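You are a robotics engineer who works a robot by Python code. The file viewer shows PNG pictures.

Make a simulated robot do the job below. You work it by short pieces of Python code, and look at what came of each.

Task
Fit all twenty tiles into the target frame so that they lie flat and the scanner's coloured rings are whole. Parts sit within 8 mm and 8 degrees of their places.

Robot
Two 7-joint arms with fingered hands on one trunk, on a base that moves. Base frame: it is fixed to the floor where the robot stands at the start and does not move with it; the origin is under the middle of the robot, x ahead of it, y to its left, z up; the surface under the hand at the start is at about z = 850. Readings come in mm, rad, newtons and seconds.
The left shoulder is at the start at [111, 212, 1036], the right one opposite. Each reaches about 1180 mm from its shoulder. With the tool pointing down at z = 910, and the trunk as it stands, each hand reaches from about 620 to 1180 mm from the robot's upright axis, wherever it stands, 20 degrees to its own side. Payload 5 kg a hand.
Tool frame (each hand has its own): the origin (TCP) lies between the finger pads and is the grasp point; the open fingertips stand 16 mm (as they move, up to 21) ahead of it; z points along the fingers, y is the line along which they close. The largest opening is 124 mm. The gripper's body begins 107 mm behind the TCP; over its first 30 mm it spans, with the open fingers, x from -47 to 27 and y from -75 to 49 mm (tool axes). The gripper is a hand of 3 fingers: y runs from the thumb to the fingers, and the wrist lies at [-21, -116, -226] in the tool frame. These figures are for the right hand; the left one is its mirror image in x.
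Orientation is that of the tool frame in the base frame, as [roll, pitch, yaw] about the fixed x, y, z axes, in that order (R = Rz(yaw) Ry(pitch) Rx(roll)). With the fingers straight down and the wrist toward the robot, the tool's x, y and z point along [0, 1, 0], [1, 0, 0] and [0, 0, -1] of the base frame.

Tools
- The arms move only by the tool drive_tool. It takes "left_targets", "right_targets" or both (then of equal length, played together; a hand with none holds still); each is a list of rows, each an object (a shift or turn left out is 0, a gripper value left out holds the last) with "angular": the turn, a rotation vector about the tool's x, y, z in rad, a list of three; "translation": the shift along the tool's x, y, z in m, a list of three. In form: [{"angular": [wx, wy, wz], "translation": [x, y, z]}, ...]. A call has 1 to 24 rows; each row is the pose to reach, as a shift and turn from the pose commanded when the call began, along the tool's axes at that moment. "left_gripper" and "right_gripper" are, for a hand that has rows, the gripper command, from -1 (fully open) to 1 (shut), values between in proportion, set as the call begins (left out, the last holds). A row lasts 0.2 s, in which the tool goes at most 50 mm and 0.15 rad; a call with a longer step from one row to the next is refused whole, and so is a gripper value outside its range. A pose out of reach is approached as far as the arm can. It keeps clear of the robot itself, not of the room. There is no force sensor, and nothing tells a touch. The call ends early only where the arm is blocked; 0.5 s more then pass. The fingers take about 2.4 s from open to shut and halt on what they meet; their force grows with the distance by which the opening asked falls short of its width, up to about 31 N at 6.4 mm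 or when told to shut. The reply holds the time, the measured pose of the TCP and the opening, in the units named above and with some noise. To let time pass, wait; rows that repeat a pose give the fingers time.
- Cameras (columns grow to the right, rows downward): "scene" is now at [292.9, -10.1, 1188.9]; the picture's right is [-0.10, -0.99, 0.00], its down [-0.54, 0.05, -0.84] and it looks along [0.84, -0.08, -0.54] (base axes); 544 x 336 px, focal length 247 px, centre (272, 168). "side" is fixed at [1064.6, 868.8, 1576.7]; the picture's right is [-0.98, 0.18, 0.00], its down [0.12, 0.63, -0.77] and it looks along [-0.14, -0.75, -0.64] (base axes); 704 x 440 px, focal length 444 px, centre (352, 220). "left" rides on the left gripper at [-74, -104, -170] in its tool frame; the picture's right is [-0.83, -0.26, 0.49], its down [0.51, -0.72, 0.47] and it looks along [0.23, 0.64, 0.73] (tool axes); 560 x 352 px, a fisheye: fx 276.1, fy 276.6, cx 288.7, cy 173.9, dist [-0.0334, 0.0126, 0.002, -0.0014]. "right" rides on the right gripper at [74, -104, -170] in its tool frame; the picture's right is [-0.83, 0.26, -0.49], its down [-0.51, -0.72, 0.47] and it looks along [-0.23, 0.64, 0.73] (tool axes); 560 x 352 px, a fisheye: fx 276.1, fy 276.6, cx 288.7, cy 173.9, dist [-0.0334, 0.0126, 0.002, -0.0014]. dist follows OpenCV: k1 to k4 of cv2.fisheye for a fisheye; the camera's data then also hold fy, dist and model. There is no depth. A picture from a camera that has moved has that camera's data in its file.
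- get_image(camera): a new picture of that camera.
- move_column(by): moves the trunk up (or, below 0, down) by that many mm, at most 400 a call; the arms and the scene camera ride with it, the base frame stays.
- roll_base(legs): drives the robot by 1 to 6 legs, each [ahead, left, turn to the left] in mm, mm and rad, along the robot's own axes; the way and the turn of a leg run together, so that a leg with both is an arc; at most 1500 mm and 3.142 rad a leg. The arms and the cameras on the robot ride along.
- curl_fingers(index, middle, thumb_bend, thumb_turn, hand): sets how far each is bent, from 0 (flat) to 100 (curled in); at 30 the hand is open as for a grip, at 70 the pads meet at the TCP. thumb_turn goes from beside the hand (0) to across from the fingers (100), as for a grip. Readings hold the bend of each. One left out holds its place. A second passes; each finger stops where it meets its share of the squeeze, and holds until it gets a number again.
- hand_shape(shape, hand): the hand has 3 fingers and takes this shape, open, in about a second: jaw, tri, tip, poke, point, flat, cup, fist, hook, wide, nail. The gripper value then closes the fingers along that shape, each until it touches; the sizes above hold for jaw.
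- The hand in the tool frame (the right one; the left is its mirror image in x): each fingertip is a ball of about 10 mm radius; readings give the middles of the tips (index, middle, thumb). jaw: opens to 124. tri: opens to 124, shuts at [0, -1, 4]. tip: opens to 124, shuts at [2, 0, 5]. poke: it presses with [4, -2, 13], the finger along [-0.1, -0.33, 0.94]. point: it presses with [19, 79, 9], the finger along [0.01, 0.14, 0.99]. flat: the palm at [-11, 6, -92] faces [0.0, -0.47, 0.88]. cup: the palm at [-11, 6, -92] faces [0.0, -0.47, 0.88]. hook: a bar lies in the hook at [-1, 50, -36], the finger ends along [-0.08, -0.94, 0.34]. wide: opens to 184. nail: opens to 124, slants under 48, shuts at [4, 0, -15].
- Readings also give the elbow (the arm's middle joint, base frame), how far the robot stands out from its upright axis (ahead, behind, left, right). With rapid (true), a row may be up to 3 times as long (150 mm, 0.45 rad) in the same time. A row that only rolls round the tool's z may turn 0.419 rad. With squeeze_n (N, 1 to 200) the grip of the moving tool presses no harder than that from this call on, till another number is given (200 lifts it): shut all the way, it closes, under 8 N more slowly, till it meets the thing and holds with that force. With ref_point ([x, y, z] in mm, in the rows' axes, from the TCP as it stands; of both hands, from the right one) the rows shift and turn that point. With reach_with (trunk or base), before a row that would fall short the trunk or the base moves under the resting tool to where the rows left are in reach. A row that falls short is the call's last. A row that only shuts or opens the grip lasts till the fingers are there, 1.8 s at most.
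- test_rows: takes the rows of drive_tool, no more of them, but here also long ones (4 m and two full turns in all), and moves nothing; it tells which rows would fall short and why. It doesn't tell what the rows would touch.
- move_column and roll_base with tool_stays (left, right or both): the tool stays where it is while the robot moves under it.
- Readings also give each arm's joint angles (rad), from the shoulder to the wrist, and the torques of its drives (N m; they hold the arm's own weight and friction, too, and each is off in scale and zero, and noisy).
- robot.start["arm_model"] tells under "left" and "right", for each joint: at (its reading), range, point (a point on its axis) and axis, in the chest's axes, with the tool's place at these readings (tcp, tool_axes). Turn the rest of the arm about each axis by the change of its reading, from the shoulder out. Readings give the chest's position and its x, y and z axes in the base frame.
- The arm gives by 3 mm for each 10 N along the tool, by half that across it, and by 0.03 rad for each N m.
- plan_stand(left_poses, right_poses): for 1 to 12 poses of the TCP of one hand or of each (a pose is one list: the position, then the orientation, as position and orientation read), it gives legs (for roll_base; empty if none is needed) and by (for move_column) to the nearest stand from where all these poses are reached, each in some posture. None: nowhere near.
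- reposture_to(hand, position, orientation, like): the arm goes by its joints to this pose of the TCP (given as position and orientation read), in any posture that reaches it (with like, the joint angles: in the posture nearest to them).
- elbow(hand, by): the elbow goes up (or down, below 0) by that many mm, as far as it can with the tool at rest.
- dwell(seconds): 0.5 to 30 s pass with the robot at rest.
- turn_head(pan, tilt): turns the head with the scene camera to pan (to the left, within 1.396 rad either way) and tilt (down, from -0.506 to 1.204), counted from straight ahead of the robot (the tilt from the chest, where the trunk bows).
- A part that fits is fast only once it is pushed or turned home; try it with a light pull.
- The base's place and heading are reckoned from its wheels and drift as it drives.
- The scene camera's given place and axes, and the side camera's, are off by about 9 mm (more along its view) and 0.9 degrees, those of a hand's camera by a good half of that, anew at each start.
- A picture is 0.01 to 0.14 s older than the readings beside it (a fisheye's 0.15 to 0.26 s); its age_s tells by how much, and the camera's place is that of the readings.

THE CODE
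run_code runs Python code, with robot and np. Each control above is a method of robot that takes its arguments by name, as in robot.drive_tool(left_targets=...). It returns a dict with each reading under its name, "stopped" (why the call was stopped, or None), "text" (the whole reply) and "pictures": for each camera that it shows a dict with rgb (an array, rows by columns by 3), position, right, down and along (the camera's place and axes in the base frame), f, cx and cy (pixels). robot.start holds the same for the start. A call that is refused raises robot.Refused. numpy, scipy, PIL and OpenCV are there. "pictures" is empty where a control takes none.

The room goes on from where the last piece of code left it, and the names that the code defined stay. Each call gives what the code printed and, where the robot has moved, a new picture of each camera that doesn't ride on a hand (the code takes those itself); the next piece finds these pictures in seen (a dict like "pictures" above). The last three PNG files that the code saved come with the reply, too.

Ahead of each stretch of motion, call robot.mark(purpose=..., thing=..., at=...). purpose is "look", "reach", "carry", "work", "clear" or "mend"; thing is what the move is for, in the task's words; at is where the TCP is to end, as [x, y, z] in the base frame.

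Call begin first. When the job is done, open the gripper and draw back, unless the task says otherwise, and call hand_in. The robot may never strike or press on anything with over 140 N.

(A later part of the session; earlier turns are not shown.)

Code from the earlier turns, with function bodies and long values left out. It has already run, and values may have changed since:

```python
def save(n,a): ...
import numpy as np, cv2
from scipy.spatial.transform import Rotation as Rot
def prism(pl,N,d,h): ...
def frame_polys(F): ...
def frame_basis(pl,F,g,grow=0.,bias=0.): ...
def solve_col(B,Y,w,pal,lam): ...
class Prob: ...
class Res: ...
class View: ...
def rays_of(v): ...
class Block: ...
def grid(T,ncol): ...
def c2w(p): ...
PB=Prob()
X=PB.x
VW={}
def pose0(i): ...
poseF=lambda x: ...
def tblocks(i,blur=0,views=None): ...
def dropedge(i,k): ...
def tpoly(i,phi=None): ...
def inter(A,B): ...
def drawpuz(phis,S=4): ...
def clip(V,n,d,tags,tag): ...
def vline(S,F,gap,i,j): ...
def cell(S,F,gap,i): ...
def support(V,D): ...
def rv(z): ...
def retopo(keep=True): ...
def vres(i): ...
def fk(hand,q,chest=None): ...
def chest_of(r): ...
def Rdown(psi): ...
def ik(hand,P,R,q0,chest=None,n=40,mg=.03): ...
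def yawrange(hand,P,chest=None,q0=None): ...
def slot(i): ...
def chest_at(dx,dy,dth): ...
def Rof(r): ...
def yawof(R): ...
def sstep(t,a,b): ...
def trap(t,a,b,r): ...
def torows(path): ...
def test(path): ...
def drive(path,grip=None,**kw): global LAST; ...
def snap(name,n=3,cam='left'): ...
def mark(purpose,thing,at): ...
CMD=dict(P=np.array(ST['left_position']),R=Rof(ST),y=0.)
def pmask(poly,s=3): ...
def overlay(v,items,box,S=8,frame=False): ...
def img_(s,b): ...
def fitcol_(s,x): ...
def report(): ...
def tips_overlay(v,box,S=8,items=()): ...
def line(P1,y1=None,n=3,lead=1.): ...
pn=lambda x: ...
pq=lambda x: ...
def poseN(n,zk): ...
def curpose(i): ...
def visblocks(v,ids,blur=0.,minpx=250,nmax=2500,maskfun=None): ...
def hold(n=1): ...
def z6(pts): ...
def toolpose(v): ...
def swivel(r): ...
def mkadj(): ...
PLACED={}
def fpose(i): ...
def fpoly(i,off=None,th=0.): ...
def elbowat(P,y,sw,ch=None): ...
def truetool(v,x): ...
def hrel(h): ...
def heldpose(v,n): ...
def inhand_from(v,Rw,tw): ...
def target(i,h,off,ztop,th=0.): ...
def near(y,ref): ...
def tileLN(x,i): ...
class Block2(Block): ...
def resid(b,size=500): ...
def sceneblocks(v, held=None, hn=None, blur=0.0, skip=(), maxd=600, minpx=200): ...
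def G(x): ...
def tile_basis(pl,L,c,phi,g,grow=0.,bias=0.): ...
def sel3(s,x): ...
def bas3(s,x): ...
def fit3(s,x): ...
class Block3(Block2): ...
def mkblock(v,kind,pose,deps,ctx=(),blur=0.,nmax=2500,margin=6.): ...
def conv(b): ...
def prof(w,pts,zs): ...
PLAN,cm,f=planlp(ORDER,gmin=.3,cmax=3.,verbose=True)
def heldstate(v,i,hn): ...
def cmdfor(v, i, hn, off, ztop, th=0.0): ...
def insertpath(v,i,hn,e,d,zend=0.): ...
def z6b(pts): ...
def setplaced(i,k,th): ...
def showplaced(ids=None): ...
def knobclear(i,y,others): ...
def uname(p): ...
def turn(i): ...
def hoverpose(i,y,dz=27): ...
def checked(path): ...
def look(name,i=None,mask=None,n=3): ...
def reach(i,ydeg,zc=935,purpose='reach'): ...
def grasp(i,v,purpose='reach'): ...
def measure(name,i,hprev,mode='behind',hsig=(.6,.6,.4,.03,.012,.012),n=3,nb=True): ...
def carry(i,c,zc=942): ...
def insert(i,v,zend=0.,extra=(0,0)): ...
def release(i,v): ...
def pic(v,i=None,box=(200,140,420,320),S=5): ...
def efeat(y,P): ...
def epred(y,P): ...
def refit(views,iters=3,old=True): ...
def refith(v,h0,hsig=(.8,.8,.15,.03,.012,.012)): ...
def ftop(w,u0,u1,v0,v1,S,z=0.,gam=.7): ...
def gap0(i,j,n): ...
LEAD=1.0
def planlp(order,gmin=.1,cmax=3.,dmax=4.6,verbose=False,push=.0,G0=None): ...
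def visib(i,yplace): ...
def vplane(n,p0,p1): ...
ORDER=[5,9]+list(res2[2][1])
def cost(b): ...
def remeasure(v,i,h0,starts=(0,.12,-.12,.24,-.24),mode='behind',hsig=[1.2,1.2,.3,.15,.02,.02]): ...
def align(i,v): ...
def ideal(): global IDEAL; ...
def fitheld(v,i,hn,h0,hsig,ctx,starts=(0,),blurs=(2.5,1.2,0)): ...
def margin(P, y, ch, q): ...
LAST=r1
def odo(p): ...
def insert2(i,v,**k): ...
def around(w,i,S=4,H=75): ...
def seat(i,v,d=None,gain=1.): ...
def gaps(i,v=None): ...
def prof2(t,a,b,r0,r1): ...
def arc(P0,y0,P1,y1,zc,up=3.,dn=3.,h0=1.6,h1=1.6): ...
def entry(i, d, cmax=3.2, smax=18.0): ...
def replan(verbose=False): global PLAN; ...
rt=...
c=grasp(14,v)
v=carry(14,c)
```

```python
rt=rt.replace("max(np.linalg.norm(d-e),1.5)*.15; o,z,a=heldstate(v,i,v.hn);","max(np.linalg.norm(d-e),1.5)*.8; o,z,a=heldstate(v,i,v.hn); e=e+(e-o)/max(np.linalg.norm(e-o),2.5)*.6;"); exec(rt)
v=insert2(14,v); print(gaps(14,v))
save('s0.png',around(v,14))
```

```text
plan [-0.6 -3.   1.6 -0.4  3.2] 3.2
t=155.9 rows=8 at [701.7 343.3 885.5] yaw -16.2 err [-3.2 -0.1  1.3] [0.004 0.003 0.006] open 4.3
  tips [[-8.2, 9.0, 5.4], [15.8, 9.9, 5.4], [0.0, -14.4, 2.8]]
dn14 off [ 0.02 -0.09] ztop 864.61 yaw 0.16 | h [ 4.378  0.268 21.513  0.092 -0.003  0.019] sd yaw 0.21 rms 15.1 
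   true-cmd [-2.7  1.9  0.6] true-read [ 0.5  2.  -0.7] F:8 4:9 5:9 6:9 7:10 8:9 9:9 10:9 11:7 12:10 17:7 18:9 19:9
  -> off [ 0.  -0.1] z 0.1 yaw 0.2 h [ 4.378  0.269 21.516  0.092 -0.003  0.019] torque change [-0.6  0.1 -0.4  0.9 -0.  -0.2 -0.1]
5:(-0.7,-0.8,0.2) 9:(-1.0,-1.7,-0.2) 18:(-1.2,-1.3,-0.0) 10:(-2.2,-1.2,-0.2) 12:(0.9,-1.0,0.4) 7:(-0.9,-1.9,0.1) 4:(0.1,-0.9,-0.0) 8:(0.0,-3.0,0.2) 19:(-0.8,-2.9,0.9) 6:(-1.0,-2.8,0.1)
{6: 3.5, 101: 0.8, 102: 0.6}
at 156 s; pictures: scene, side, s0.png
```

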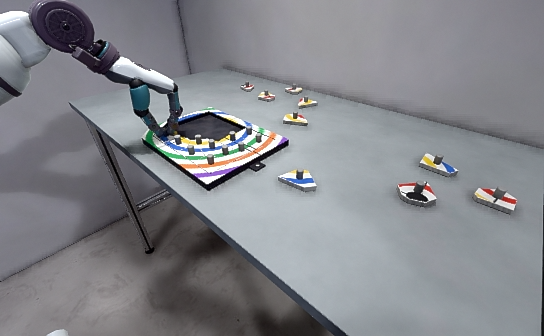

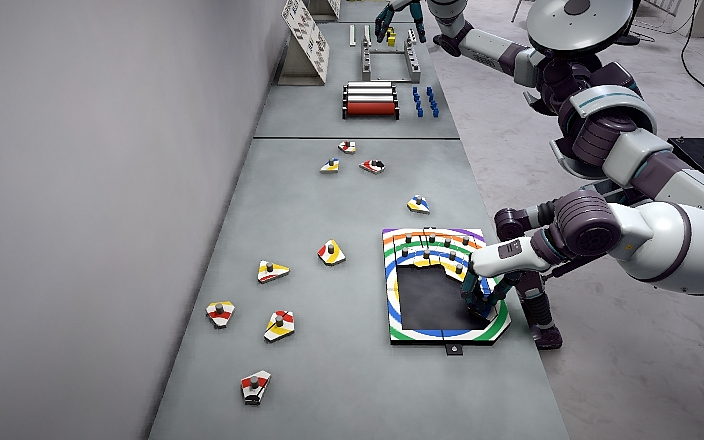

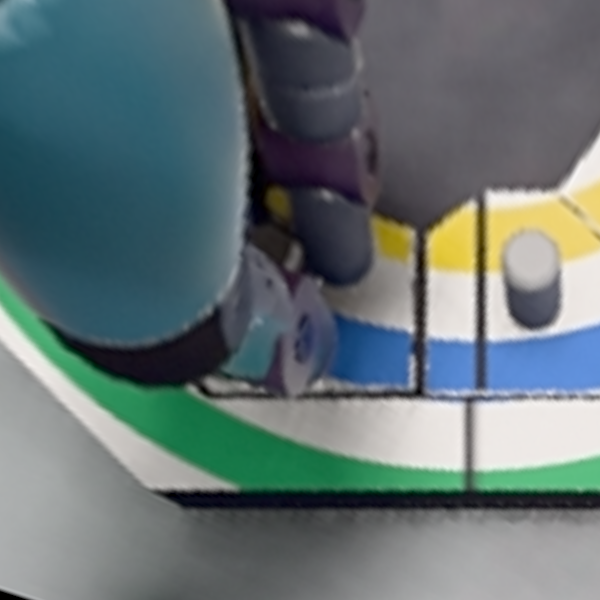

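```python
v=seat(14,v,[-.6,-3.6]); g_=gaps(14,v); print(g_); assert g_[6]<1.8
w=release(14,v)
v=reach(17,58)
c=grasp(17,v)
v=carry(17,c); showplaced()
save('s1.png',pic(v,17,S=3))
```

```text
t=157.0 rows=3 at [700.4 339.9 885.5] yaw -16.4 err [-0.8  0.3  0.3] [0.005 0.    0.001] open 6.0
st14 off [ 0.06 -3.21] ztop 864.05 yaw -0.69 | h [ 4.873  0.569 21.552  0.085  0.004  0.008] sd yaw 0.24 rms 14.4 
   true-cmd [-2.5  1.8  0.1] true-read [-1.7  1.4 -0.2] F:8 4:9 5:9 6:9 7:10 8:9 9:9 10:9 11:8 12:9 17:7 18:9 19:9
5:(-0.7,-0.8,0.2) 9:(-0.9,-1.7,-0.2) 18:(-1.2,-1.3,-0.0) 10:(-2.2,-1.2,-0.0) 12:(1.0,-1.1,0.3) 7:(-0.8,-2.0,0.2) 4:(0.1,-0.9,-0.1) 8:(0.0,-3.1,0.3) 19:(-0.8,-3.0,0.7) 6:(-1.0,-2.9,0.1)
{6: 0.3, 101: 3.1, 102: 0.6}
t=158.5 rows=1 at [700.4 339.9 885.5] yaw -16.4 err [-1.5 -0.1  0.5] [0.004 0.003 0.001] open 20.7
rel14 true-cmd [-2.7  0.5 -0. ] true-read [-1.2  0.5 -0.5] rms F:8 2:9 3:9 4:9 5:8 6:10 7:10 8:9 9:9 10:9 11:7 12:10 14:17 17:7 18:9 19:9 elbow [176.3, 475.1, 994.8]
5:(-0.7,-0.8,0.2) 9:(-0.9,-1.7,-0.2) 18:(-1.2,-1.3,-0.0) 10:(-2.2,-1.2,-0.0) 12:(1.0,-1.1,0.3) 7:(-0.8,-2.0,0.2) 4:(0.1,-0.9,-0.1) 8:(0.0,-3.1,0.3) 19:(-0.8,-3.0,0.7) 6:(-1.0,-2.9,0.1) 14:(0.5,-3.2,-2.6)
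t=162.4 rows=14 at [728.7 -14.1 906.3] yaw 58.0 err [0.1 2.9 0.5] [ 0.002 -0.001  0.004] open 20.8
hov17 true-cmd [-1.9  4.8  0.9] true-read [-2.   1.9  0.4] rms F:9 3:8 4:12 11:8 12:11 16:9 17:12 elbow [570.5, 332.1, 1152.2]
t=163.7 rows=5 at [728.4 -16.  878. ] yaw 58.0 err [-0.4  0.5  0.2] [ 0.002 -0.001  0.004] open 20.8
pre17 true-cmd [-2.5  2.1  0.8] true-read [-2.1  1.6  0.5] rms F:9 4:12 11:8 12:11 16:9 17:14 elbow [581.1, 327.0, 1140.6]
  knob in tool [ 4.7  4.1 20.2]
t=165.0 rows=4 at [728.9 -13.9 878. ] yaw 58.0 err [-0.2  1.3  0.9] [ 0.001 -0.     0.004] open 2.0
  tips [[-8.4, 9.4, 4.7], [16.4, 11.6, 4.8], [0.3, -14.6, 3.5]]
  in hand [ 3.947  0.492 20.126  0.506  0.003  0.004] sd [0.088 0.106 0.098 0.004 0.007 0.006] turned 0.6 rms 16.0
  plan [-3.  -1.8  4.1 -1.5  3.2] least clearance to come 3.2
t=168.6 rows=17 at [743.6 373.6 903.5] yaw -39.8 err [-0.7  0.5 -1.1] [-0.001 -0.004  0.004] open 1.6
  tips [[-9.4, 8.5, 4.9], [14.7, 10.1, 5.3], [0.4, -13.6, 4.4]] elbow [255.6, 479.0, 971.0]
ov17 off [5.34 1.23] ztop 883.39 yaw 2.17 | h [ 4.817  0.496 20.37   0.542  0.032  0.016] sd yaw 0.16 rms 12.6 
   true-cmd [-1.5  1.5  0.3] true-read [-0.8  0.9  1.4] F:10 4:9 5:9 6:9 7:10 8:9 9:10 10:10 12:10 14:9 18:9 19:9
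5:(-0.7,-1.0,0.2) 9:(-0.9,-1.9,-0.0) 18:(-1.1,-1.5,0.2) 10:(-2.3,-1.3,0.0) 12:(1.0,-1.1,0.7) 7:(-0.8,-2.3,0.3) 4:(-0.1,-1.0,0.1) 8:(0.0,-3.2,0.3) 19:(-0.9,-3.1,0.7) 6:(-1.1,-2.9,0.1) 14:(-0.4,-3.2,-0.6)
at 169 s; pictures: scene, side, s1.png
```

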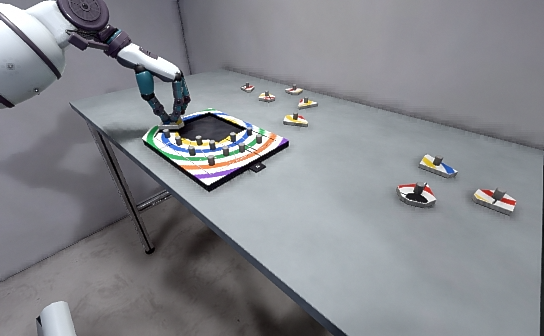

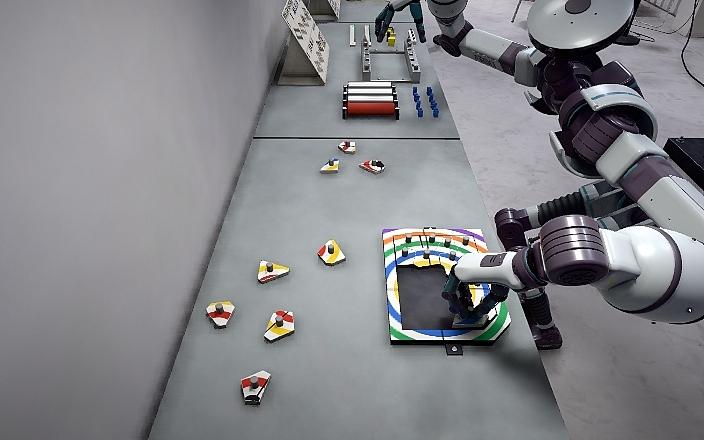

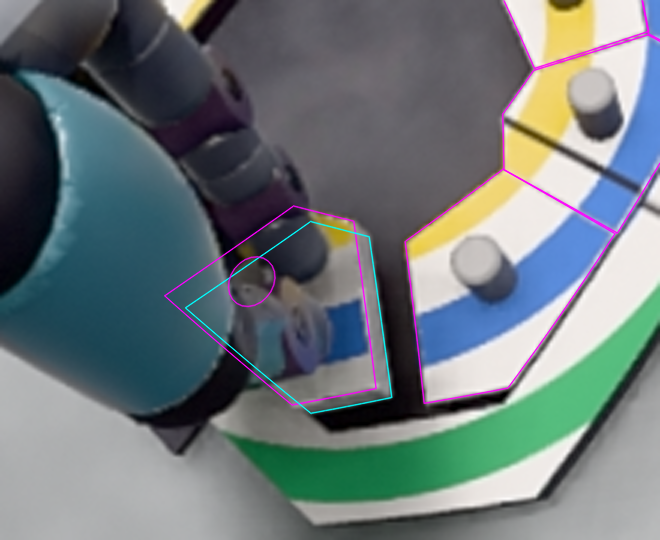

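```python
def replan(verbose=False):
    global PLAN,LEAD
    i=[j for j in ORDER if j not in PLACED][0]; LEAD=0.; e=entry(i,IDEAL[i][:2])
    LEAD=1.
    if e[2]<3.0: e=entry(i,IDEAL[i][:2])
    PLAN={i:np.r_[IDEAL[i][:2],e]}; return e[2]
v=insert2(17,v); print(gaps(17,v))
save('s0.png',around(v,17))
```

```text
plan [-3.  -1.8  2.7 -2.5  3.2] 3.2
t=170.7 rows=8 at [734.  372.6 884.6] yaw -42.0 err [-0.8  0.3  1. ] [-0.003 -0.002  0.004] open 2.2
  tips [[-8.5, 7.0, 4.4], [15.9, 11.6, 5.4], [-0.5, -11.9, 3.2]]
dn17 off [-3.31 -2.  ] ztop 865.04 yaw 0.54 | h [ 5.466  1.086 20.465  0.551  0.009  0.019] sd yaw 0.24 rms 14.8 
   true-cmd [-2.1  1.   0.9] true-read [-1.2  0.7 -0.1] F:9 4:9 5:8 6:9 7:10 8:9 9:10 10:10 12:10 14:9 18:9 19:9
  -> off [-3.3 -2. ] z 0.5 yaw 0.5 h [ 5.506  1.126 20.526  0.551  0.01   0.018] torque change [-1.8  0.9 -1.2  0.4  0.2 -0.4 -0.1]
5:(-0.6,-1.1,0.1) 9:(-0.9,-1.9,0.0) 18:(-1.1,-1.5,0.2) 10:(-2.4,-1.3,-0.1) 12:(1.0,-1.2,0.4) 7:(-0.7,-2.4,0.2) 4:(-0.1,-1.1,-0.0) 8:(-0.0,-3.2,0.2) 19:(-0.9,-3.1,0.8) 6:(-1.1,-3.0,0.1) 14:(-0.8,-3.2,-0.6)
{14: -0.4, 100: 2.5, 101: -0.1}
at 171 s; pictures: scene, side, s0.png
```

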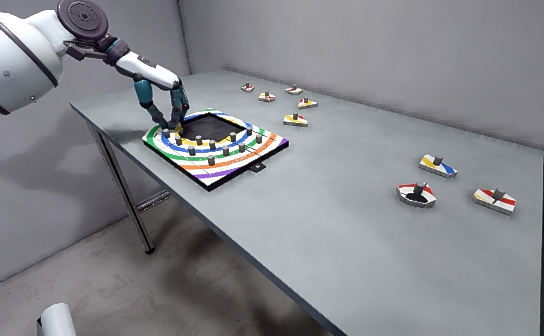

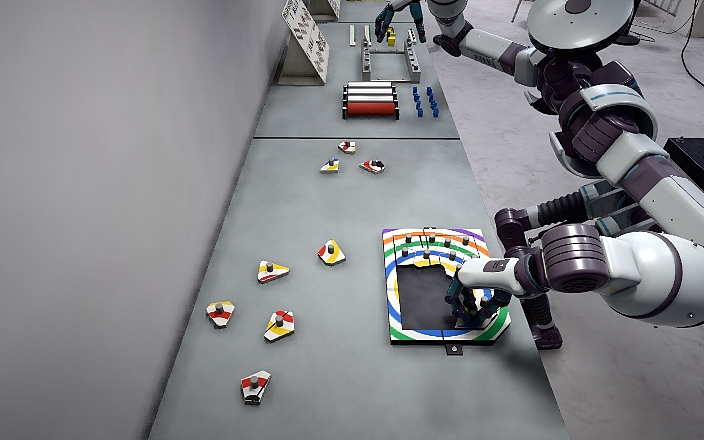

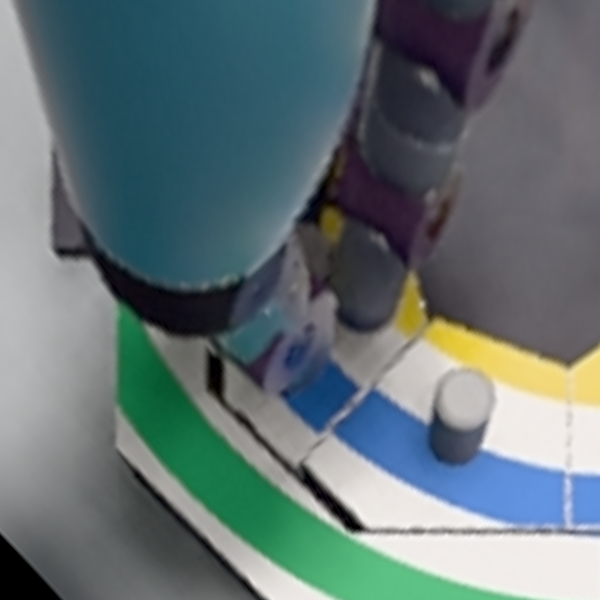

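```python
w=release(17,v)
v=reach(1,46); print(LAST['stands out'],LAST['left_joint angles'])
c=grasp(1,v)
v=carry(1,c); showplaced()
save('s1.png',pic(v,1,S=3))
```

```text
t=172.1 rows=1 at [734.  372.6 884.6] yaw -42.0 err [-0.9  0.2  1.2] [-0.003 -0.002  0.004] open 22.0
rel17 true-cmd [-2.3  1.   1.1] true-read [-1.4  0.8 -0.1] rms F:9 3:8 4:9 5:8 6:9 7:10 8:9 9:9 10:10 11:8 12:9 14:9 17:16 18:8 19:9 elbow [242.1, 478.5, 967.8]
5:(-0.6,-1.1,0.1) 9:(-0.9,-1.9,0.0) 18:(-1.1,-1.5,0.2) 10:(-2.4,-1.3,-0.1) 12:(1.0,-1.2,0.4) 7:(-0.7,-2.4,0.2) 4:(-0.1,-1.1,-0.0) 8:(-0.0,-3.2,0.2) 19:(-0.9,-3.1,0.8) 6:(-1.1,-3.0,0.1) 14:(-0.8,-3.2,-0.6) 17:(-3.3,-1.7,0.7)
t=175.8 rows=17 at [1224.   256.   907.3] yaw 46.0 err [-2.7 -0.1 -0.7] [-0.001 -0.     0.001] open 21.9
hov1 true-cmd [-3.3  5.7  0.4] true-read [-0.6  5.8  1.1] rms 0:7 1:16 2:8 elbow [691.9, 193.7, 1069.2]
[1038.0, 304.0, 778.0, 696.0] [2.41, 0.752, -1.559, 0.6, 1.028, -1.319, 0.935]
t=176.9 rows=5 at [1226.9  255.3  878.5] yaw 46.0 err [-1.6  1.9  2.4] [ 0.    -0.002  0.001] open 21.9
pre1 true-cmd [-3.   5.6  3.5] true-read [-1.4  3.7  1.1] rms 1:16 2:8 elbow [689.4, 193.7, 1059.6]
  knob in tool [ 4.1  1.3 23.4]
t=178.2 rows=4 at [1226.7  255.3  876.6] yaw 46.0 err [0.1 2.2 2.1] [-0.001 -0.003  0.001] open 4.3
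  tips [[-9.3, 7.6, 6.1], [15.1, 12.8, 3.8], [-0.3, -15.6, 3.8]]
  in hand [ 4.705  1.996 20.274  1.109  0.011 -0.006] sd [0.122 0.132 0.099 0.008 0.007 0.007] turned 0.7 rms 20.5
  plan [-1.6 -2.6  1.7 -2.9  3.2] least clearance to come 3.2
t=182.4 rows=20 at [745.6 319.3 903.5] yaw -74.3 err [-2.9  2.8  0.7] [0.    0.005 0.004] open 2.1
  tips [[-9.1, 6.3, 3.9], [15.2, 11.9, 5.1], [0.3, -11.8, 3.2]] elbow [310.3, 474.5, 1013.1]
ov1 off [0.98 0.9 ] ztop 887.47 yaw 2.32 | h [ 5.917  2.689 20.105  1.147  0.036 -0.013] sd yaw 0.39 rms 13.8 
   true-cmd [-4.9  3.8  4.1] true-read [-1.9  1.   3.4] F:9 5:9 6:10 7:10 8:10 9:10 10:10 12:10 14:11 17:15 18:9 19:9
5:(-0.6,-1.1,-0.0) 9:(-1.0,-1.9,-0.1) 18:(-1.1,-1.7,-0.0) 10:(-2.3,-1.5,0.0) 12:(1.0,-1.4,0.6) 7:(-0.8,-2.5,0.2) 4:(-0.1,-1.1,-0.0) 8:(-0.1,-3.3,0.4) 19:(-0.9,-3.3,0.7) 6:(-1.2,-3.1,0.1) 14:(-1.0,-3.4,-0.5) 17:(-3.4,-1.8,0.4)
at 182 s; pictures: scene, side, s1.png
```

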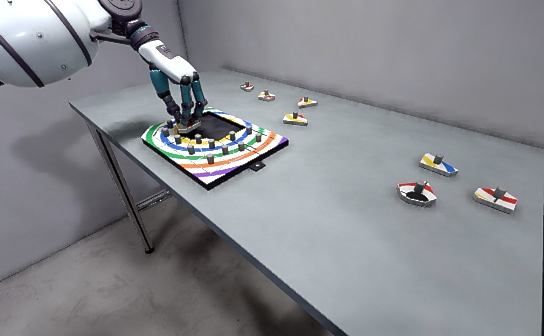

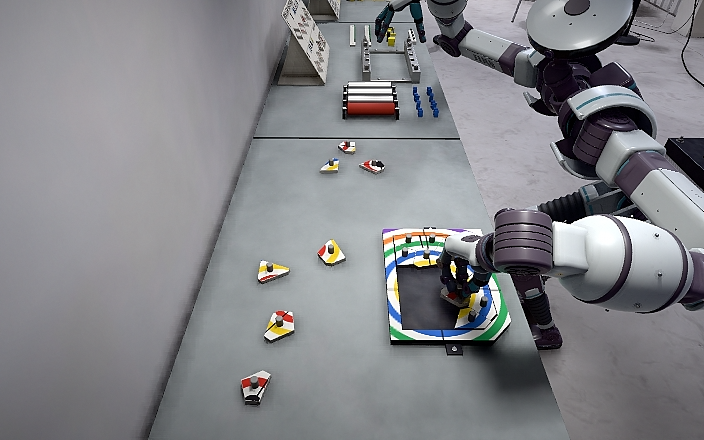

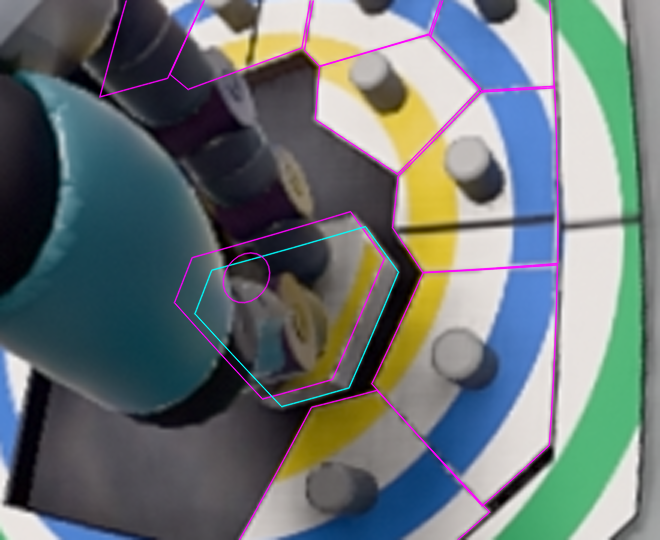

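```python
vn='v_'+v.name; x0=X[vn].copy()
for lab,sub in (('frame',[b for b in v.sb if b.kind=='F']),('tiles',[b for b in v.sb if b.kind!='F']),('all',v.sb)):
    X[vn][:]=x0; PB.solve(sub,[vn],5); R,t=truetool(v,X); print(lab,(t-CMD['P']).round(1),Rot.from_matrix(R@CMD['R'].T).as_rotvec(),PB.sd(vn)[:3],heldstate(v,1,v.hn))
print((toolpose(v)[1]-CMD['P']).round(1))
for n in ['ov7','ov4','ov8','ov19','ov6','ov14','ov17','ov1','dn7','dn4','dn8','dn19','dn6','dn14','dn17']:
    w=VW[n]; R,t=truetool(w,X); Rr,tr=toolpose(w); print(n,round(np.degrees(yawof(R))),(t-tr).round(1),Rot.from_matrix(R@Rr.T).as_rotvec())
```

```text
frame [-4.9  3.7  3.9] [-0.003  0.004  0.003] [0.138 0.104 0.037] (array([0.964, 0.831]), np.float64(887.2536106185436), np.float64(0.040578053966532135))
tiles [-4.9  3.8  4.4] [-0.001  0.005  0.003] [0.095 0.108 0.055] (array([0.912, 0.992]), np.float64(887.7821651657831), np.float64(0.04043079986550113))
all [-4.9  3.8  4.1] [-0.002  0.006  0.003] [0.076 0.06  0.026] (array([0.981, 0.895]), np.float64(887.4590547094353), np.float64(0.04043922974761305))
[-1.4  2.5  0.5]
ov7 28 [-0.4  1.8 -0.8] [ 0.001  0.001 -0.   ]
ov4 -38 [-2.1  0.5  2.3] [ 0.     0.002 -0.001]
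ov8 55 [-0.4  1.2  1. ] [-0.001 -0.002  0.001]
ov19 44 [-1.5  0.8 -0.3] [0.    0.002 0.   ]
ov6 42 [ 0.1  2.  -0.3] [-0.001  0.001  0.001]
ov14 -15 [-1.8 -0.1  2.1] [-0.001  0.003 -0.003]
ov17 -40 [-2.6  2.3  2.3] [-0.001  0.002 -0.002]
ov1 -74 [-3.4  1.2  3.6] [-0.002 -0.001 -0.002]
dn7 31 [-0.6 -0.5 -0.4] [ 0.002 -0.001 -0.   ]
dn4 -41 [-2.7 -0.1 -1.7] [-0.     0.004 -0.001]
dn8 54 [-2.4  1.6 -0.7] [ 0.001 -0.001  0.001]
dn19 43 [-0.7  1.3 -0.3] [ 0.001  0.001 -0.001]
dn6 40 [-1.   1.6 -0.6] [-0.     0.002  0.001]
dn14 -16 [-1.5  2.   0.3] [ 0.     0.003 -0.002]
dn17 -42 [-2.2 -0.8 -1.2] [-0.003  0.003 -0.001]
at 182 s; pictures: none, as the robot has not moved
```

```python
rt=rt.replace("h0=1.5,h1=1.6); path+=[path[-1]]","h0=1.5,h1=1.6); path+=[path[-1]]*2").replace("h0=1.9,h1=.8); path+=[path[-1]]","h0=1.9,h1=.8); path+=[path[-1]]*(2 if len(path)<23 else 1)"); exec(rt)
robot.dwell(seconds=0.5); v=measure('ov1',1,v.hn)
v=insert2(1,v); print(gaps(1,v))
save('s0.png',around(v,1))
```

```text
ov1_2 off [1.11 0.14] ztop 883.39 yaw 2.52 | h [ 5.774  2.696 19.95   1.15   0.042 -0.012] sd yaw 0.4 rms 13.5 
   true-cmd [-4.7  3.  -0.2] true-read [-1.8  0.3 -0.8] F:9 5:9 6:9 7:10 8:10 9:10 10:10 12:10 14:10 17:15 18:9 19:9
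  plan [-1.6 -2.6  1.5 -2.9  3.2] 3.2
t=184.6 rows=8 at [741.7 317.7 884.6] yaw -76.9 err [-1.2  1.9  0.2] [ 0.003 -0.003  0.004] open 2.1
  tips [[-9.1, 6.3, 3.9], [15.2, 11.9, 5.1], [0.3, -11.8, 3.2]]
dn1 off [-0.54 -4.44] ztop 864.76 yaw -1.24 | h [ 5.571  2.893 20.301  1.128  0.008  0.001] sd yaw 0.34 rms 16.3 
   true-cmd [-3.3  0.9  0.5] true-read [-2.1 -1.   0.3] F:9 5:9 6:10 7:10 8:10 9:9 10:10 12:9 14:10 17:14 18:9 19:9
  -> off [-0.5 -4.4] z 0.3 yaw -1.2 h [ 5.567  2.897 20.307  1.128  0.008  0.001] torque change [ 0.2 -0.2  0.1 -0.6 -0.2 -0.1  0. ]
5:(-0.6,-1.1,0.0) 9:(-1.0,-1.9,0.0) 18:(-1.1,-1.6,-0.1) 10:(-2.3,-1.6,-0.1) 12:(1.1,-1.4,0.6) 7:(-0.9,-2.5,-0.2) 4:(-0.1,-1.1,-0.0) 8:(-0.2,-3.4,0.6) 19:(-1.0,-3.4,0.7) 6:(-1.2,-3.1,0.1) 14:(-0.9,-3.4,-0.3) 17:(-3.6,-2.0,0.4)
{6: 0.5, 17: 3.8, 14: 1.4}
at 185 s; pictures: scene, side, s0.png
```

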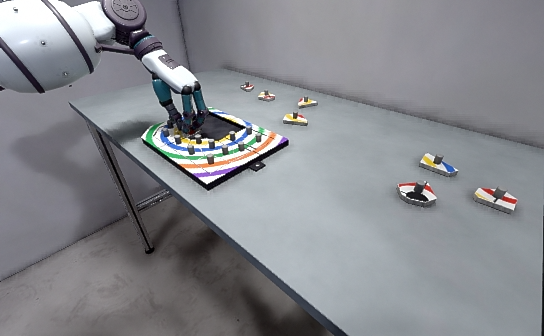

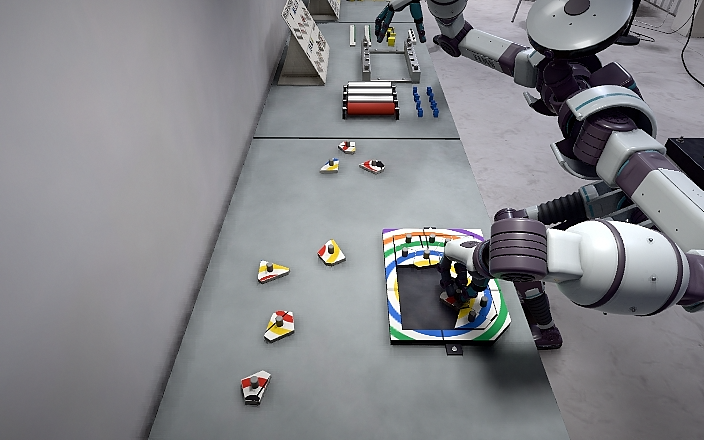

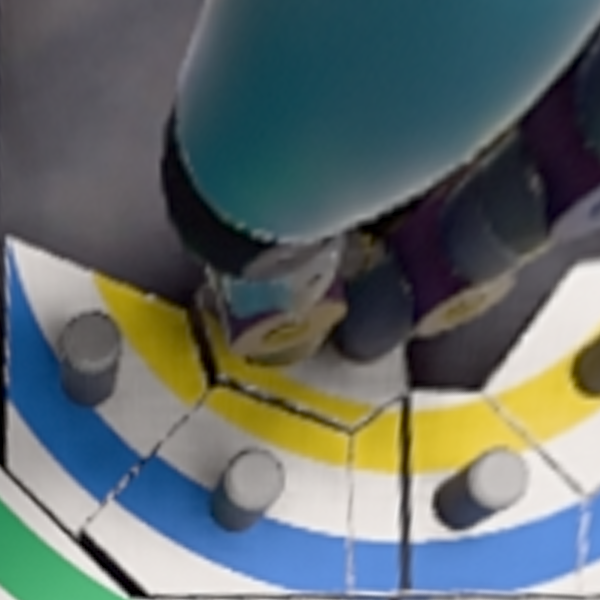

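```python
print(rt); print(CMD, PLAN.get(0), gaps(1,v))
```

```text
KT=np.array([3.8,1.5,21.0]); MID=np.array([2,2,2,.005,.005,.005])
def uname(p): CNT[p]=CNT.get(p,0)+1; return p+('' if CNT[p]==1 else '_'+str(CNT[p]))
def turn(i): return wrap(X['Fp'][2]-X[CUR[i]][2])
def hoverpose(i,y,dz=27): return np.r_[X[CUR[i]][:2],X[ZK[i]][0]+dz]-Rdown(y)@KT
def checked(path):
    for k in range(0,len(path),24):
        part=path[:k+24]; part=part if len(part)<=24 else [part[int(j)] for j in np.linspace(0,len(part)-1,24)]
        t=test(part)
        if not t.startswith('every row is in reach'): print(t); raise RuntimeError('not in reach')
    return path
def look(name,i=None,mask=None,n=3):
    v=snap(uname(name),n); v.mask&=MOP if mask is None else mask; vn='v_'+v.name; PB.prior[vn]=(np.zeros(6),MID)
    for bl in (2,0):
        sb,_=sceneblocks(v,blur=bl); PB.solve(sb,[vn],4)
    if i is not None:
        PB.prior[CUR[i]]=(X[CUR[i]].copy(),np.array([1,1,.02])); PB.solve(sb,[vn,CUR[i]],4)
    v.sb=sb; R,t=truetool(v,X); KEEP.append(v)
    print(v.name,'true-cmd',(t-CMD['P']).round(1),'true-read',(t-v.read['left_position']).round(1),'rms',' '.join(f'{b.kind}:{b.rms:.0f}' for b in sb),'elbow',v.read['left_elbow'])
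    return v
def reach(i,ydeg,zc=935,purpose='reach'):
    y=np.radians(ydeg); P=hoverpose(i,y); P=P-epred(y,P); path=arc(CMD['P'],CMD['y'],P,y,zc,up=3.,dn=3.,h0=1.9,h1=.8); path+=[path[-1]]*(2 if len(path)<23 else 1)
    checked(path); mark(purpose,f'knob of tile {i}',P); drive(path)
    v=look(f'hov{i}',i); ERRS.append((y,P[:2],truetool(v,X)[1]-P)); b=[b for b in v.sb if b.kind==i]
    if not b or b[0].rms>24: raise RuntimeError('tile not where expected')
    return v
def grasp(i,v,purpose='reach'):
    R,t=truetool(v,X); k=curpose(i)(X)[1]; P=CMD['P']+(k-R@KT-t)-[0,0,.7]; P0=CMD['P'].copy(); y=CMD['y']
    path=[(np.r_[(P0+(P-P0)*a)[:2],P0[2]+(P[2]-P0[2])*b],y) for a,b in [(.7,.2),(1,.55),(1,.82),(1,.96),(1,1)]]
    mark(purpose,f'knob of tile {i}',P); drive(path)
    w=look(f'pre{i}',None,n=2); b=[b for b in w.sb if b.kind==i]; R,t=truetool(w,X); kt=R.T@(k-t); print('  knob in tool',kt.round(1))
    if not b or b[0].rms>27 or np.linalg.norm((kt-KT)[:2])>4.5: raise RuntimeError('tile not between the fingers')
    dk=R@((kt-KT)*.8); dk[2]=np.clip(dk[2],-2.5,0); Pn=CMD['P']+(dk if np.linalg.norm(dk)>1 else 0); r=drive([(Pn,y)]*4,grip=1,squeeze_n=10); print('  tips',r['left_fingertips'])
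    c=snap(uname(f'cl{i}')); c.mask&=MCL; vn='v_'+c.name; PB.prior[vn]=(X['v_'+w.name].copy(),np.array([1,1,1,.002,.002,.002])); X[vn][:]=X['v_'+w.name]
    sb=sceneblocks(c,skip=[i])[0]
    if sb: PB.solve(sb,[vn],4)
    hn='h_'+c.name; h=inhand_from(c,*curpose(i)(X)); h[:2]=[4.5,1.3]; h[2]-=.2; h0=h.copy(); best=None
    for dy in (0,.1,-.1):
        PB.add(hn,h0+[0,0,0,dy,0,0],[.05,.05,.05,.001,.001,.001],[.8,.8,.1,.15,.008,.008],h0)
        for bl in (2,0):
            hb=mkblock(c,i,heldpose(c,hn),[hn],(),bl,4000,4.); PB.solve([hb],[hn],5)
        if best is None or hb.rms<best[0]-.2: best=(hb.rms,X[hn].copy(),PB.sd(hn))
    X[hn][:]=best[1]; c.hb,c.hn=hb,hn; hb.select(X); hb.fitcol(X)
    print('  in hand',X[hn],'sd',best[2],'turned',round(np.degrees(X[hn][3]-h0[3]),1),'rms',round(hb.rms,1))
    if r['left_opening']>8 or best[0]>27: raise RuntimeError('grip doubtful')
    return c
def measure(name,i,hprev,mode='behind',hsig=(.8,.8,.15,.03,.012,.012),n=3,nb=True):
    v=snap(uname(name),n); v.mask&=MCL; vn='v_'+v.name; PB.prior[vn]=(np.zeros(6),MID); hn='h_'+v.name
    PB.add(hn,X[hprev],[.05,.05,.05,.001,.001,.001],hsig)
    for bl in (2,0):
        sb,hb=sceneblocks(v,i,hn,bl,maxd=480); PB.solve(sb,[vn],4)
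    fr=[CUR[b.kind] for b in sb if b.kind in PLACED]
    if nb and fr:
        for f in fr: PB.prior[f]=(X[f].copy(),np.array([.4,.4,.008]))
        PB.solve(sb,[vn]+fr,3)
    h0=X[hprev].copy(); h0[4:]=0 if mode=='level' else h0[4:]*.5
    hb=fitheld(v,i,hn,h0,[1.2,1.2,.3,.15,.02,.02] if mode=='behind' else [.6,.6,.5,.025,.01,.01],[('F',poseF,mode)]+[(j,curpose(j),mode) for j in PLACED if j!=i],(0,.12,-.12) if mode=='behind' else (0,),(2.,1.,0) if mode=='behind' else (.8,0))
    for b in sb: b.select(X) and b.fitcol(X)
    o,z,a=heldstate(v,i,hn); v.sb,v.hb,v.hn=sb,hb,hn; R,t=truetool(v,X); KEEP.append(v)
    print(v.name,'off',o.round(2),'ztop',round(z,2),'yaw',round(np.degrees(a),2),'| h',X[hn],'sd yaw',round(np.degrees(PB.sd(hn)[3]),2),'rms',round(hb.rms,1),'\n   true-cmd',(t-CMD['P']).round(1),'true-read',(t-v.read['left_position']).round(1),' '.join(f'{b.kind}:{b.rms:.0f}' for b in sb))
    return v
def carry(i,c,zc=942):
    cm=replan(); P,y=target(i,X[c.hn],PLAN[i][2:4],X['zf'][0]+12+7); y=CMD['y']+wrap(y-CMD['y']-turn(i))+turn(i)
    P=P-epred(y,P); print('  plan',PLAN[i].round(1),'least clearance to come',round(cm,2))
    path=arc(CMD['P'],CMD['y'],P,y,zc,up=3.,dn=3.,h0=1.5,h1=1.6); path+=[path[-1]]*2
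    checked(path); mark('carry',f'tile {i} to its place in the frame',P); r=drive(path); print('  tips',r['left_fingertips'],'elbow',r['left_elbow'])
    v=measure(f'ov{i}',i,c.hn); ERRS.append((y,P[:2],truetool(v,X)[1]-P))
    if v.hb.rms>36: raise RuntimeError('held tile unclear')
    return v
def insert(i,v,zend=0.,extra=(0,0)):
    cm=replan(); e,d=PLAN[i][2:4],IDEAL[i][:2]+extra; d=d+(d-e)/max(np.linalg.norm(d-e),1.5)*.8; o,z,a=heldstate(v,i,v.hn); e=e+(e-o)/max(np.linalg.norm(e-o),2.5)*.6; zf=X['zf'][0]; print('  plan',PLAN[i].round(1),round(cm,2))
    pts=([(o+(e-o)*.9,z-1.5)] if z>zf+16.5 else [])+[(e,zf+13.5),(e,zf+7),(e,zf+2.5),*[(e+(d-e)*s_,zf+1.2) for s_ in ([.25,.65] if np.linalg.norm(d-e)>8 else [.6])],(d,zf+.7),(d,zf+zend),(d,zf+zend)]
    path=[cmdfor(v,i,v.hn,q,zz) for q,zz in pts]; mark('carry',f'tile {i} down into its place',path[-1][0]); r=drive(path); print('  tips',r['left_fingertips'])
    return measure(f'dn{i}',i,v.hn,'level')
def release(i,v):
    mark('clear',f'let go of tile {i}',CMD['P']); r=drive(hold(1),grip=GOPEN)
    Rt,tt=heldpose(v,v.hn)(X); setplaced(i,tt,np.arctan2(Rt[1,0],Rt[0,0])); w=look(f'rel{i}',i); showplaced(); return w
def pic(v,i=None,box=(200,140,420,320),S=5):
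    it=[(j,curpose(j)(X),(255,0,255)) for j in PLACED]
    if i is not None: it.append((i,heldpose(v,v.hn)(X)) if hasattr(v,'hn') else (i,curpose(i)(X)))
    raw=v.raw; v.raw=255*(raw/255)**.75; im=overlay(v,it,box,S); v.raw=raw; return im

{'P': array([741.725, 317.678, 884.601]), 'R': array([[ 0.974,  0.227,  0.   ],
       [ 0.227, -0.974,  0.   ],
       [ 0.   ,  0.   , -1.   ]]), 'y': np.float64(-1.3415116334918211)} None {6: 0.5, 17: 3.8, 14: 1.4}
at 185 s; pictures: none, as the robot has not moved
```

```python
import inspect
v=seat(1,v,[-1.8,-2.0]); print(gaps(1,v)); save('s0.png',around(v,1))
```

```text
t=185.5 rows=3 at [740.9 320.2 884.6] yaw -75.6 err [-0.6  0.1  1.7] [ 0.004 -0.003 -0.005] open 2.1
st1 off [-1.76 -2.01] ztop 864.9 yaw -0.7 | h [ 5.705  2.901 20.589  1.123  0.006  0.   ] sd yaw 0.41 rms 16.5 
   true-cmd [-3.4  0.9  0.9] true-read [-2.8  0.8 -0.8] F:9 5:9 6:10 7:10 8:10 9:10 10:10 12:10 14:10 17:15 18:9 19:9
5:(-0.6,-1.1,0.2) 9:(-0.9,-1.9,0.1) 18:(-1.1,-1.6,-0.1) 10:(-2.2,-1.6,-0.0) 12:(1.0,-1.5,0.5) 7:(-0.8,-2.5,-0.1) 4:(-0.1,-1.1,-0.0) 8:(-0.1,-3.4,0.4) 19:(-1.0,-3.3,0.6) 6:(-1.2,-3.1,0.2) 14:(-1.0,-2.5,-0.3) 17:(-3.3,-1.6,0.3)
{6: 1.0, 17: 1.6, 14: -0.1}
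at 185 s; pictures: scene, side, s0.png
```

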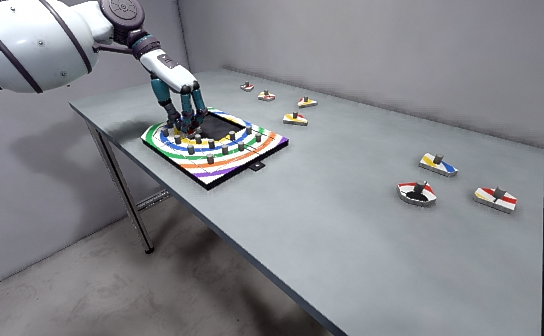

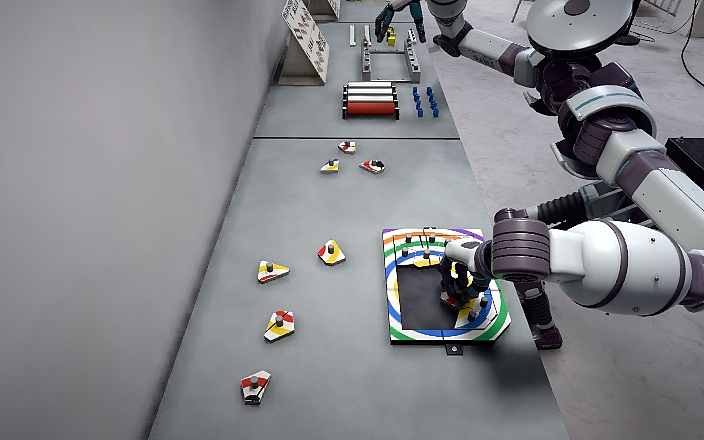

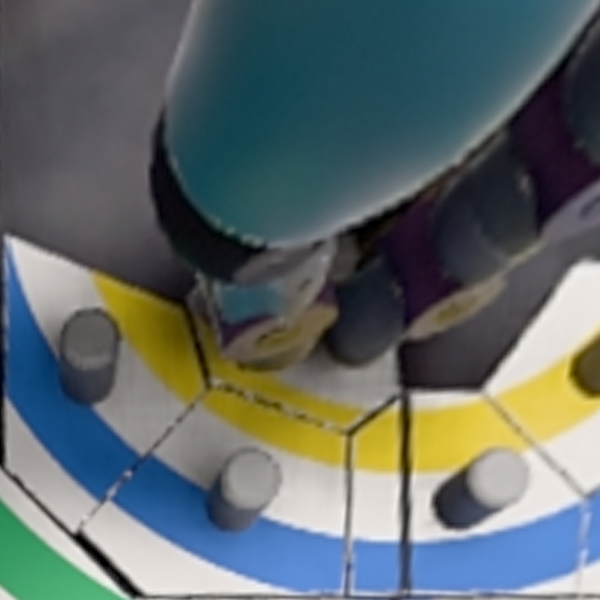

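```python
w=release(1,v); v=reach(0,38); c=grasp(0,v); v=carry(0,c); showplaced(); save('s1.png',pic(v,0,S=3))
```

```text
t=186.9 rows=1 at [740.9 320.2 884.6] yaw -75.6 err [-0.6  1.2  1.8] [ 0.004 -0.003 -0.005] open 21.5
rel1 true-cmd [-4.1  1.6  0.5] true-read [-3.5  0.4 -1.3] rms F:8 1:15 5:9 6:10 7:10 8:10 9:10 10:10 12:9 14:13 17:15 18:9 19:10 elbow [302.3, 477.1, 1013.0]
5:(-0.6,-1.1,0.2) 9:(-0.9,-1.9,0.1) 18:(-1.1,-1.6,-0.1) 10:(-2.2,-1.6,-0.0) 12:(1.0,-1.5,0.5) 7:(-0.8,-2.5,-0.1) 4:(-0.1,-1.1,-0.0) 8:(-0.1,-3.4,0.4) 19:(-1.0,-3.3,0.6) 6:(-1.2,-3.1,0.2) 14:(-1.0,-2.5,-0.3) 17:(-3.3,-1.6,0.3) 1:(-2.2,-1.6,0.1)
t=191.1 rows=20 at [1158.4  429.3  906.7] yaw 38.0 err [-1.2  1.8  2.9] [-0.004 -0.002 -0.001] open 21.5
hov0 true-cmd [-2.5  4.3  0.6] true-read [-1.3  2.5 -2.4] rms 0:14 2:9 elbow [627.4, 298.3, 1041.6]
t=192.3 rows=5 at [1159.6  429.2  878.3] yaw 38.0 err [-1.3  1.2  0.9] [-0.004 -0.002 -0.001] open 21.5
pre0 true-cmd [-3.2  4.7  0.4] true-read [-1.9  3.4 -0.5] rms 0:14 2:9 elbow [621.1, 307.1, 1033.5]
  knob in tool [ 3.2  1.8 20.2]
t=194.0 rows=4 at [1159.6  429.2  878.3] yaw 38.0 err [-1.3  1.   1.3] [-0.004 -0.002 -0.001] open 3.6
  tips [[-9.4, 12.1, 5.1], [16.1, 9.7, 4.4], [-1.1, -12.5, 2.7]]
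  in hand [ 2.462  1.641 19.846  0.304  0.02  -0.011] sd [0.068 0.102 0.099 0.004 0.006 0.007] turned 2.0 rms 14.4
  plan [-1.8 -2.1  2.8 -3.3  3.2] least clearance to come 3.2
t=197.5 rows=17 at [750.1 276.6 902.7] yaw -28.2 err [-0.6 -0.2 -2.3] [ 0.001 -0.     0.003] open 3.7
  tips [[-8.7, 11.6, 4.8], [16.1, 9.7, 4.4], [-1.1, -12.5, 2.7]] elbow [250.3, 478.6, 1034.7]
ov0 off [ 4.37 -3.83] ztop 881.06 yaw 0.24 | h [ 2.578  2.214 19.998  0.309  0.034 -0.034] sd yaw 0.26 rms 13.8 
   true-cmd [-1.4  0.4 -1.6] true-read [-0.9  0.6  0.7] F:8 1:12 4:9 5:8 6:13 7:10 8:9 9:10 10:9 11:7 12:9 14:12 17:8 18:9 19:10
5:(-0.7,-0.8,0.2) 9:(-1.0,-1.7,-0.1) 18:(-1.3,-1.3,0.1) 10:(-2.3,-1.2,-0.1) 12:(1.1,-1.1,0.4) 7:(-1.0,-2.1,-0.1) 4:(0.1,-0.9,0.1) 8:(-0.0,-3.1,0.2) 19:(-1.0,-3.0,0.6) 6:(-1.2,-2.9,0.1) 14:(-1.2,-2.0,-0.1) 17:(-2.9,-1.1,0.0) 1:(-2.0,-1.0,0.1)
at 198 s; pictures: scene, side, s1.png
```

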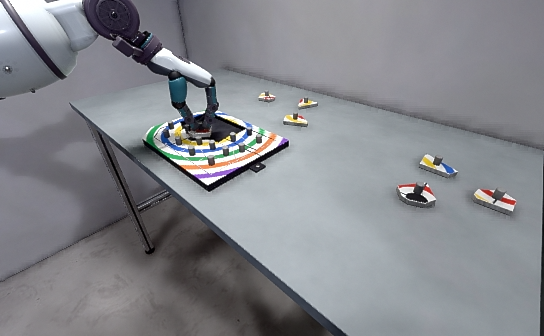

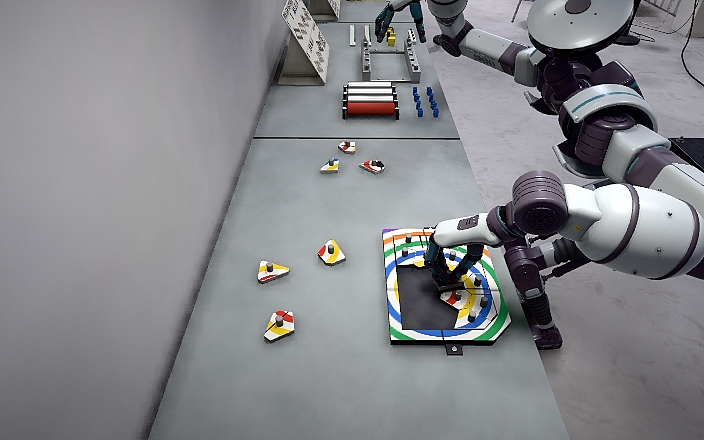

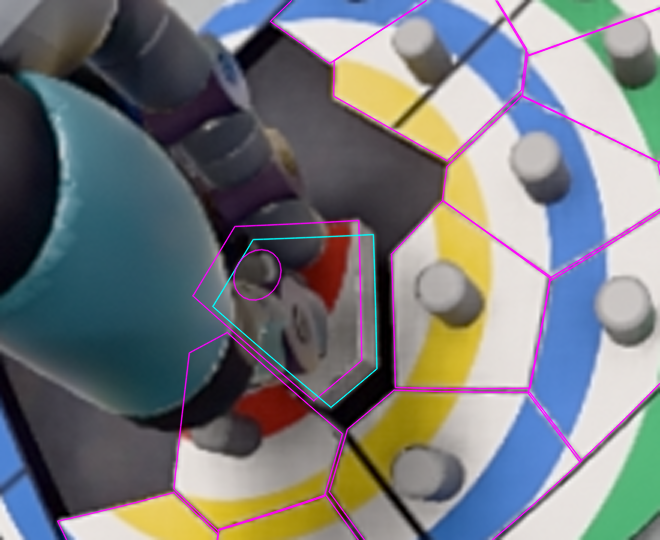

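```python
v=insert2(0,v); print(gaps(0,v)); save('s0.png',around(v,0))
```

```text
plan [-1.8 -2.1  2.5 -2.8  3.2] 3.2
t=199.6 rows=8 at [743.6 279.7 886.1] yaw -28.5 err [-0.6  1.5  0.8] [-0.    -0.001  0.004] open 3.3
  tips [[-8.7, 11.6, 4.8], [16.1, 9.7, 4.4], [-0.1, -10.3, 3.2]]
dn0 off [-2.79  0.02] ztop 865.81 yaw 0.42 | h [ 3.031  2.267 20.032  0.311 -0.005 -0.   ] sd yaw 0.3 rms 14.8 
   true-cmd [-1.6  2.1 -0.3] true-read [-1.   0.6 -1. ] F:8 1:11 4:9 5:8 6:12 7:10 8:9 9:9 10:9 11:7 12:9 14:12 17:8 18:8 19:10
  -> off [-2.8 -0. ] z 1.4 yaw 0.6 h [ 2.994  2.226 19.988  0.314 -0.003 -0.001] torque change [-2.1  1.  -0.3  1.4 -0.3 -0.8  0.2]
5:(-0.7,-0.8,0.1) 9:(-1.0,-1.7,-0.1) 18:(-1.3,-1.3,-0.1) 10:(-2.2,-1.1,-0.0) 12:(1.2,-1.0,0.5) 7:(-1.0,-2.0,-0.3) 4:(0.1,-0.8,0.0) 8:(0.0,-3.1,0.3) 19:(-0.7,-2.6,0.2) 6:(-1.2,-2.8,0.1) 14:(-1.1,-1.9,-0.2) 17:(-2.8,-1.1,0.1) 1:(-1.2,0.3,0.8)
{1: 0.1, 6: -0.7, 19: 1.7}
at 200 s; pictures: scene, side, s0.png
```

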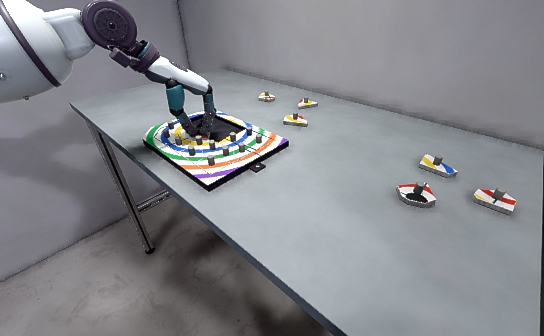

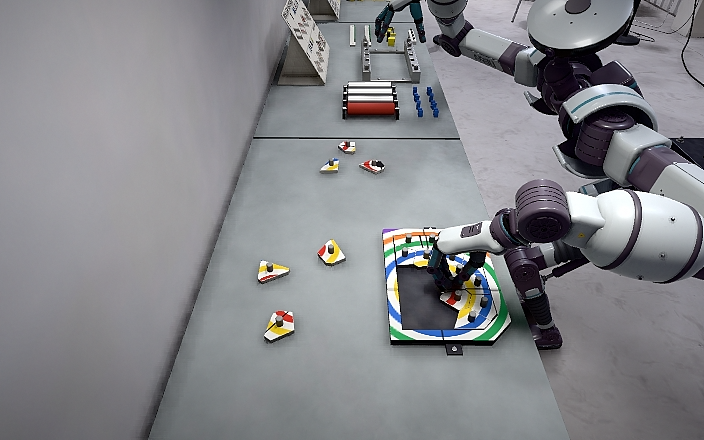

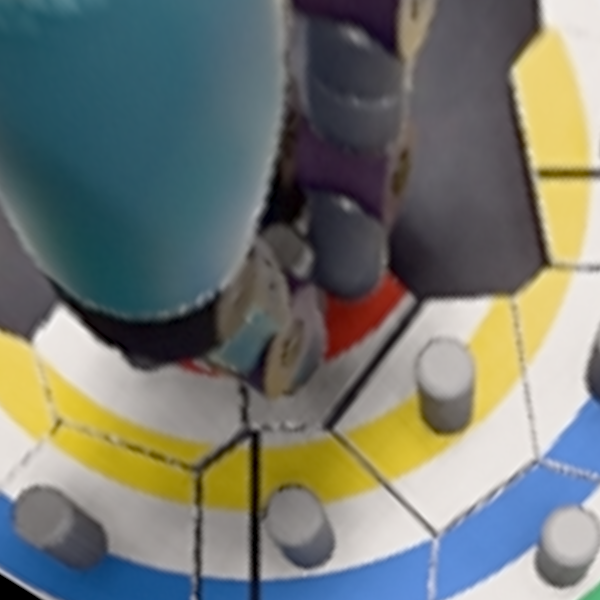

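```python
w=release(0,v); save('s0.png',around(w,0)); v=reach(15,-80); c=grasp(15,v); v=carry(15,c); showplaced(); save('s1.png',pic(v,15,S=3))
```

```text
t=201.1 rows=1 at [743.6 279.7 886.1] yaw -28.5 err [-2.1  2.3 -1.2] [0.    0.001 0.005] open 22.4
rel0 true-cmd [-2.5  2.3 -0.5] true-read [-0.4  0.1  0.7] rms F:8 0:18 1:12 3:9 4:9 5:9 6:12 7:10 8:9 9:9 10:9 11:7 12:9 14:12 17:9 18:9 19:11 elbow [235.8, 478.8, 1038.1]
5:(-0.7,-0.8,0.1) 9:(-1.0,-1.7,-0.1) 18:(-1.3,-1.3,-0.1) 10:(-2.2,-1.1,-0.0) 12:(1.2,-1.0,0.5) 7:(-1.0,-2.0,-0.3) 4:(0.1,-0.8,0.0) 8:(0.0,-3.1,0.3) 19:(-0.7,-2.6,0.2) 6:(-1.2,-2.8,0.1) 14:(-1.1,-1.9,-0.2) 17:(-2.8,-1.1,0.1) 1:(-1.2,0.3,0.8) 0:(-3.2,-0.2,-0.5)
t=205.4 rows=21 at [ 855.6 -327.9  906.4] yaw -80.0 err [-1.3  1.2  0.7] [ 0.004 -0.002  0.002] open 21.8
hov15 true-cmd [-4.5  2.5  0.3] true-read [-3.1  1.3 -0.3] rms 13:9 15:11 16:9 elbow [701.2, 182.3, 1005.0]
t=206.6 rows=5 at [ 855.9 -330.2  878.6] yaw -80.0 err [-1.8  2.1  0.9] [ 0.004 -0.002  0.002] open 21.8
pre15 true-cmd [-4.3  2.6  2.6] true-read [-2.5  0.4  1.7] rms 13:9 15:11 16:8 elbow [699.0, 177.4, 991.9]
  knob in tool [ 3.5  1.4 22.6]
t=207.9 rows=4 at [ 855.6 -330.2  877.3] yaw -80.0 err [-0.4  0.2  2.2] [ 0.004 -0.002  0.002] open 4.6
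  tips [[-9.0, 9.2, 4.6], [14.7, 9.8, 4.9], [0.3, -15.6, 3.5]]
  in hand [ 4.665 -1.717 20.385 -0.531  0.006 -0.003] sd [0.08  0.111 0.099 0.004 0.007 0.007] turned 1.5 rms 15.2
  plan [-2.2 -1.5  1.5 -0.4  3.2] least clearance to come 3.2
t=212.0 rows=20 at [778.3 239.7 903.5] yaw 19.6 err [0.7 1.2 2.1] [ 0.007 -0.     0.003] open 4.1
  tips [[-9.3, 6.6, 5.6], [16.0, 8.7, 5.1], [-0.2, -13.8, 3.7]] elbow [318.8, 474.8, 1032.4]
ov15 off [4.32 4.59] ztop 884.66 yaw 3.95 | h [ 7.039  1.608 20.513 -0.465  0.039 -0.018] sd yaw 0.19 rms 18.1 
   true-cmd [-0.3  3.4  1.7] true-read [-1.   2.2 -0.5] F:9 0:13 1:11 3:7 4:9 5:10 6:11 7:13 8:10 9:14 10:9 11:7 12:9 14:9 17:9 18:10 19:12
5:(-0.8,-1.1,0.0) 9:(-1.6,-2.1,0.1) 18:(-1.8,-1.3,0.2) 10:(-2.8,-1.2,0.1) 12:(0.6,-1.0,0.4) 7:(-1.4,-2.2,-0.3) 4:(-0.5,-0.9,-0.1) 8:(-0.5,-3.1,0.2) 19:(-1.3,-3.1,0.5) 6:(-1.7,-3.0,-0.1) 14:(-1.5,-2.0,-0.3) 17:(-3.2,-1.1,0.2) 1:(-1.7,0.4,0.8) 0:(-3.0,-0.9,-1.4)
at 212 s; pictures: scene, side, s0.png, s1.png
```

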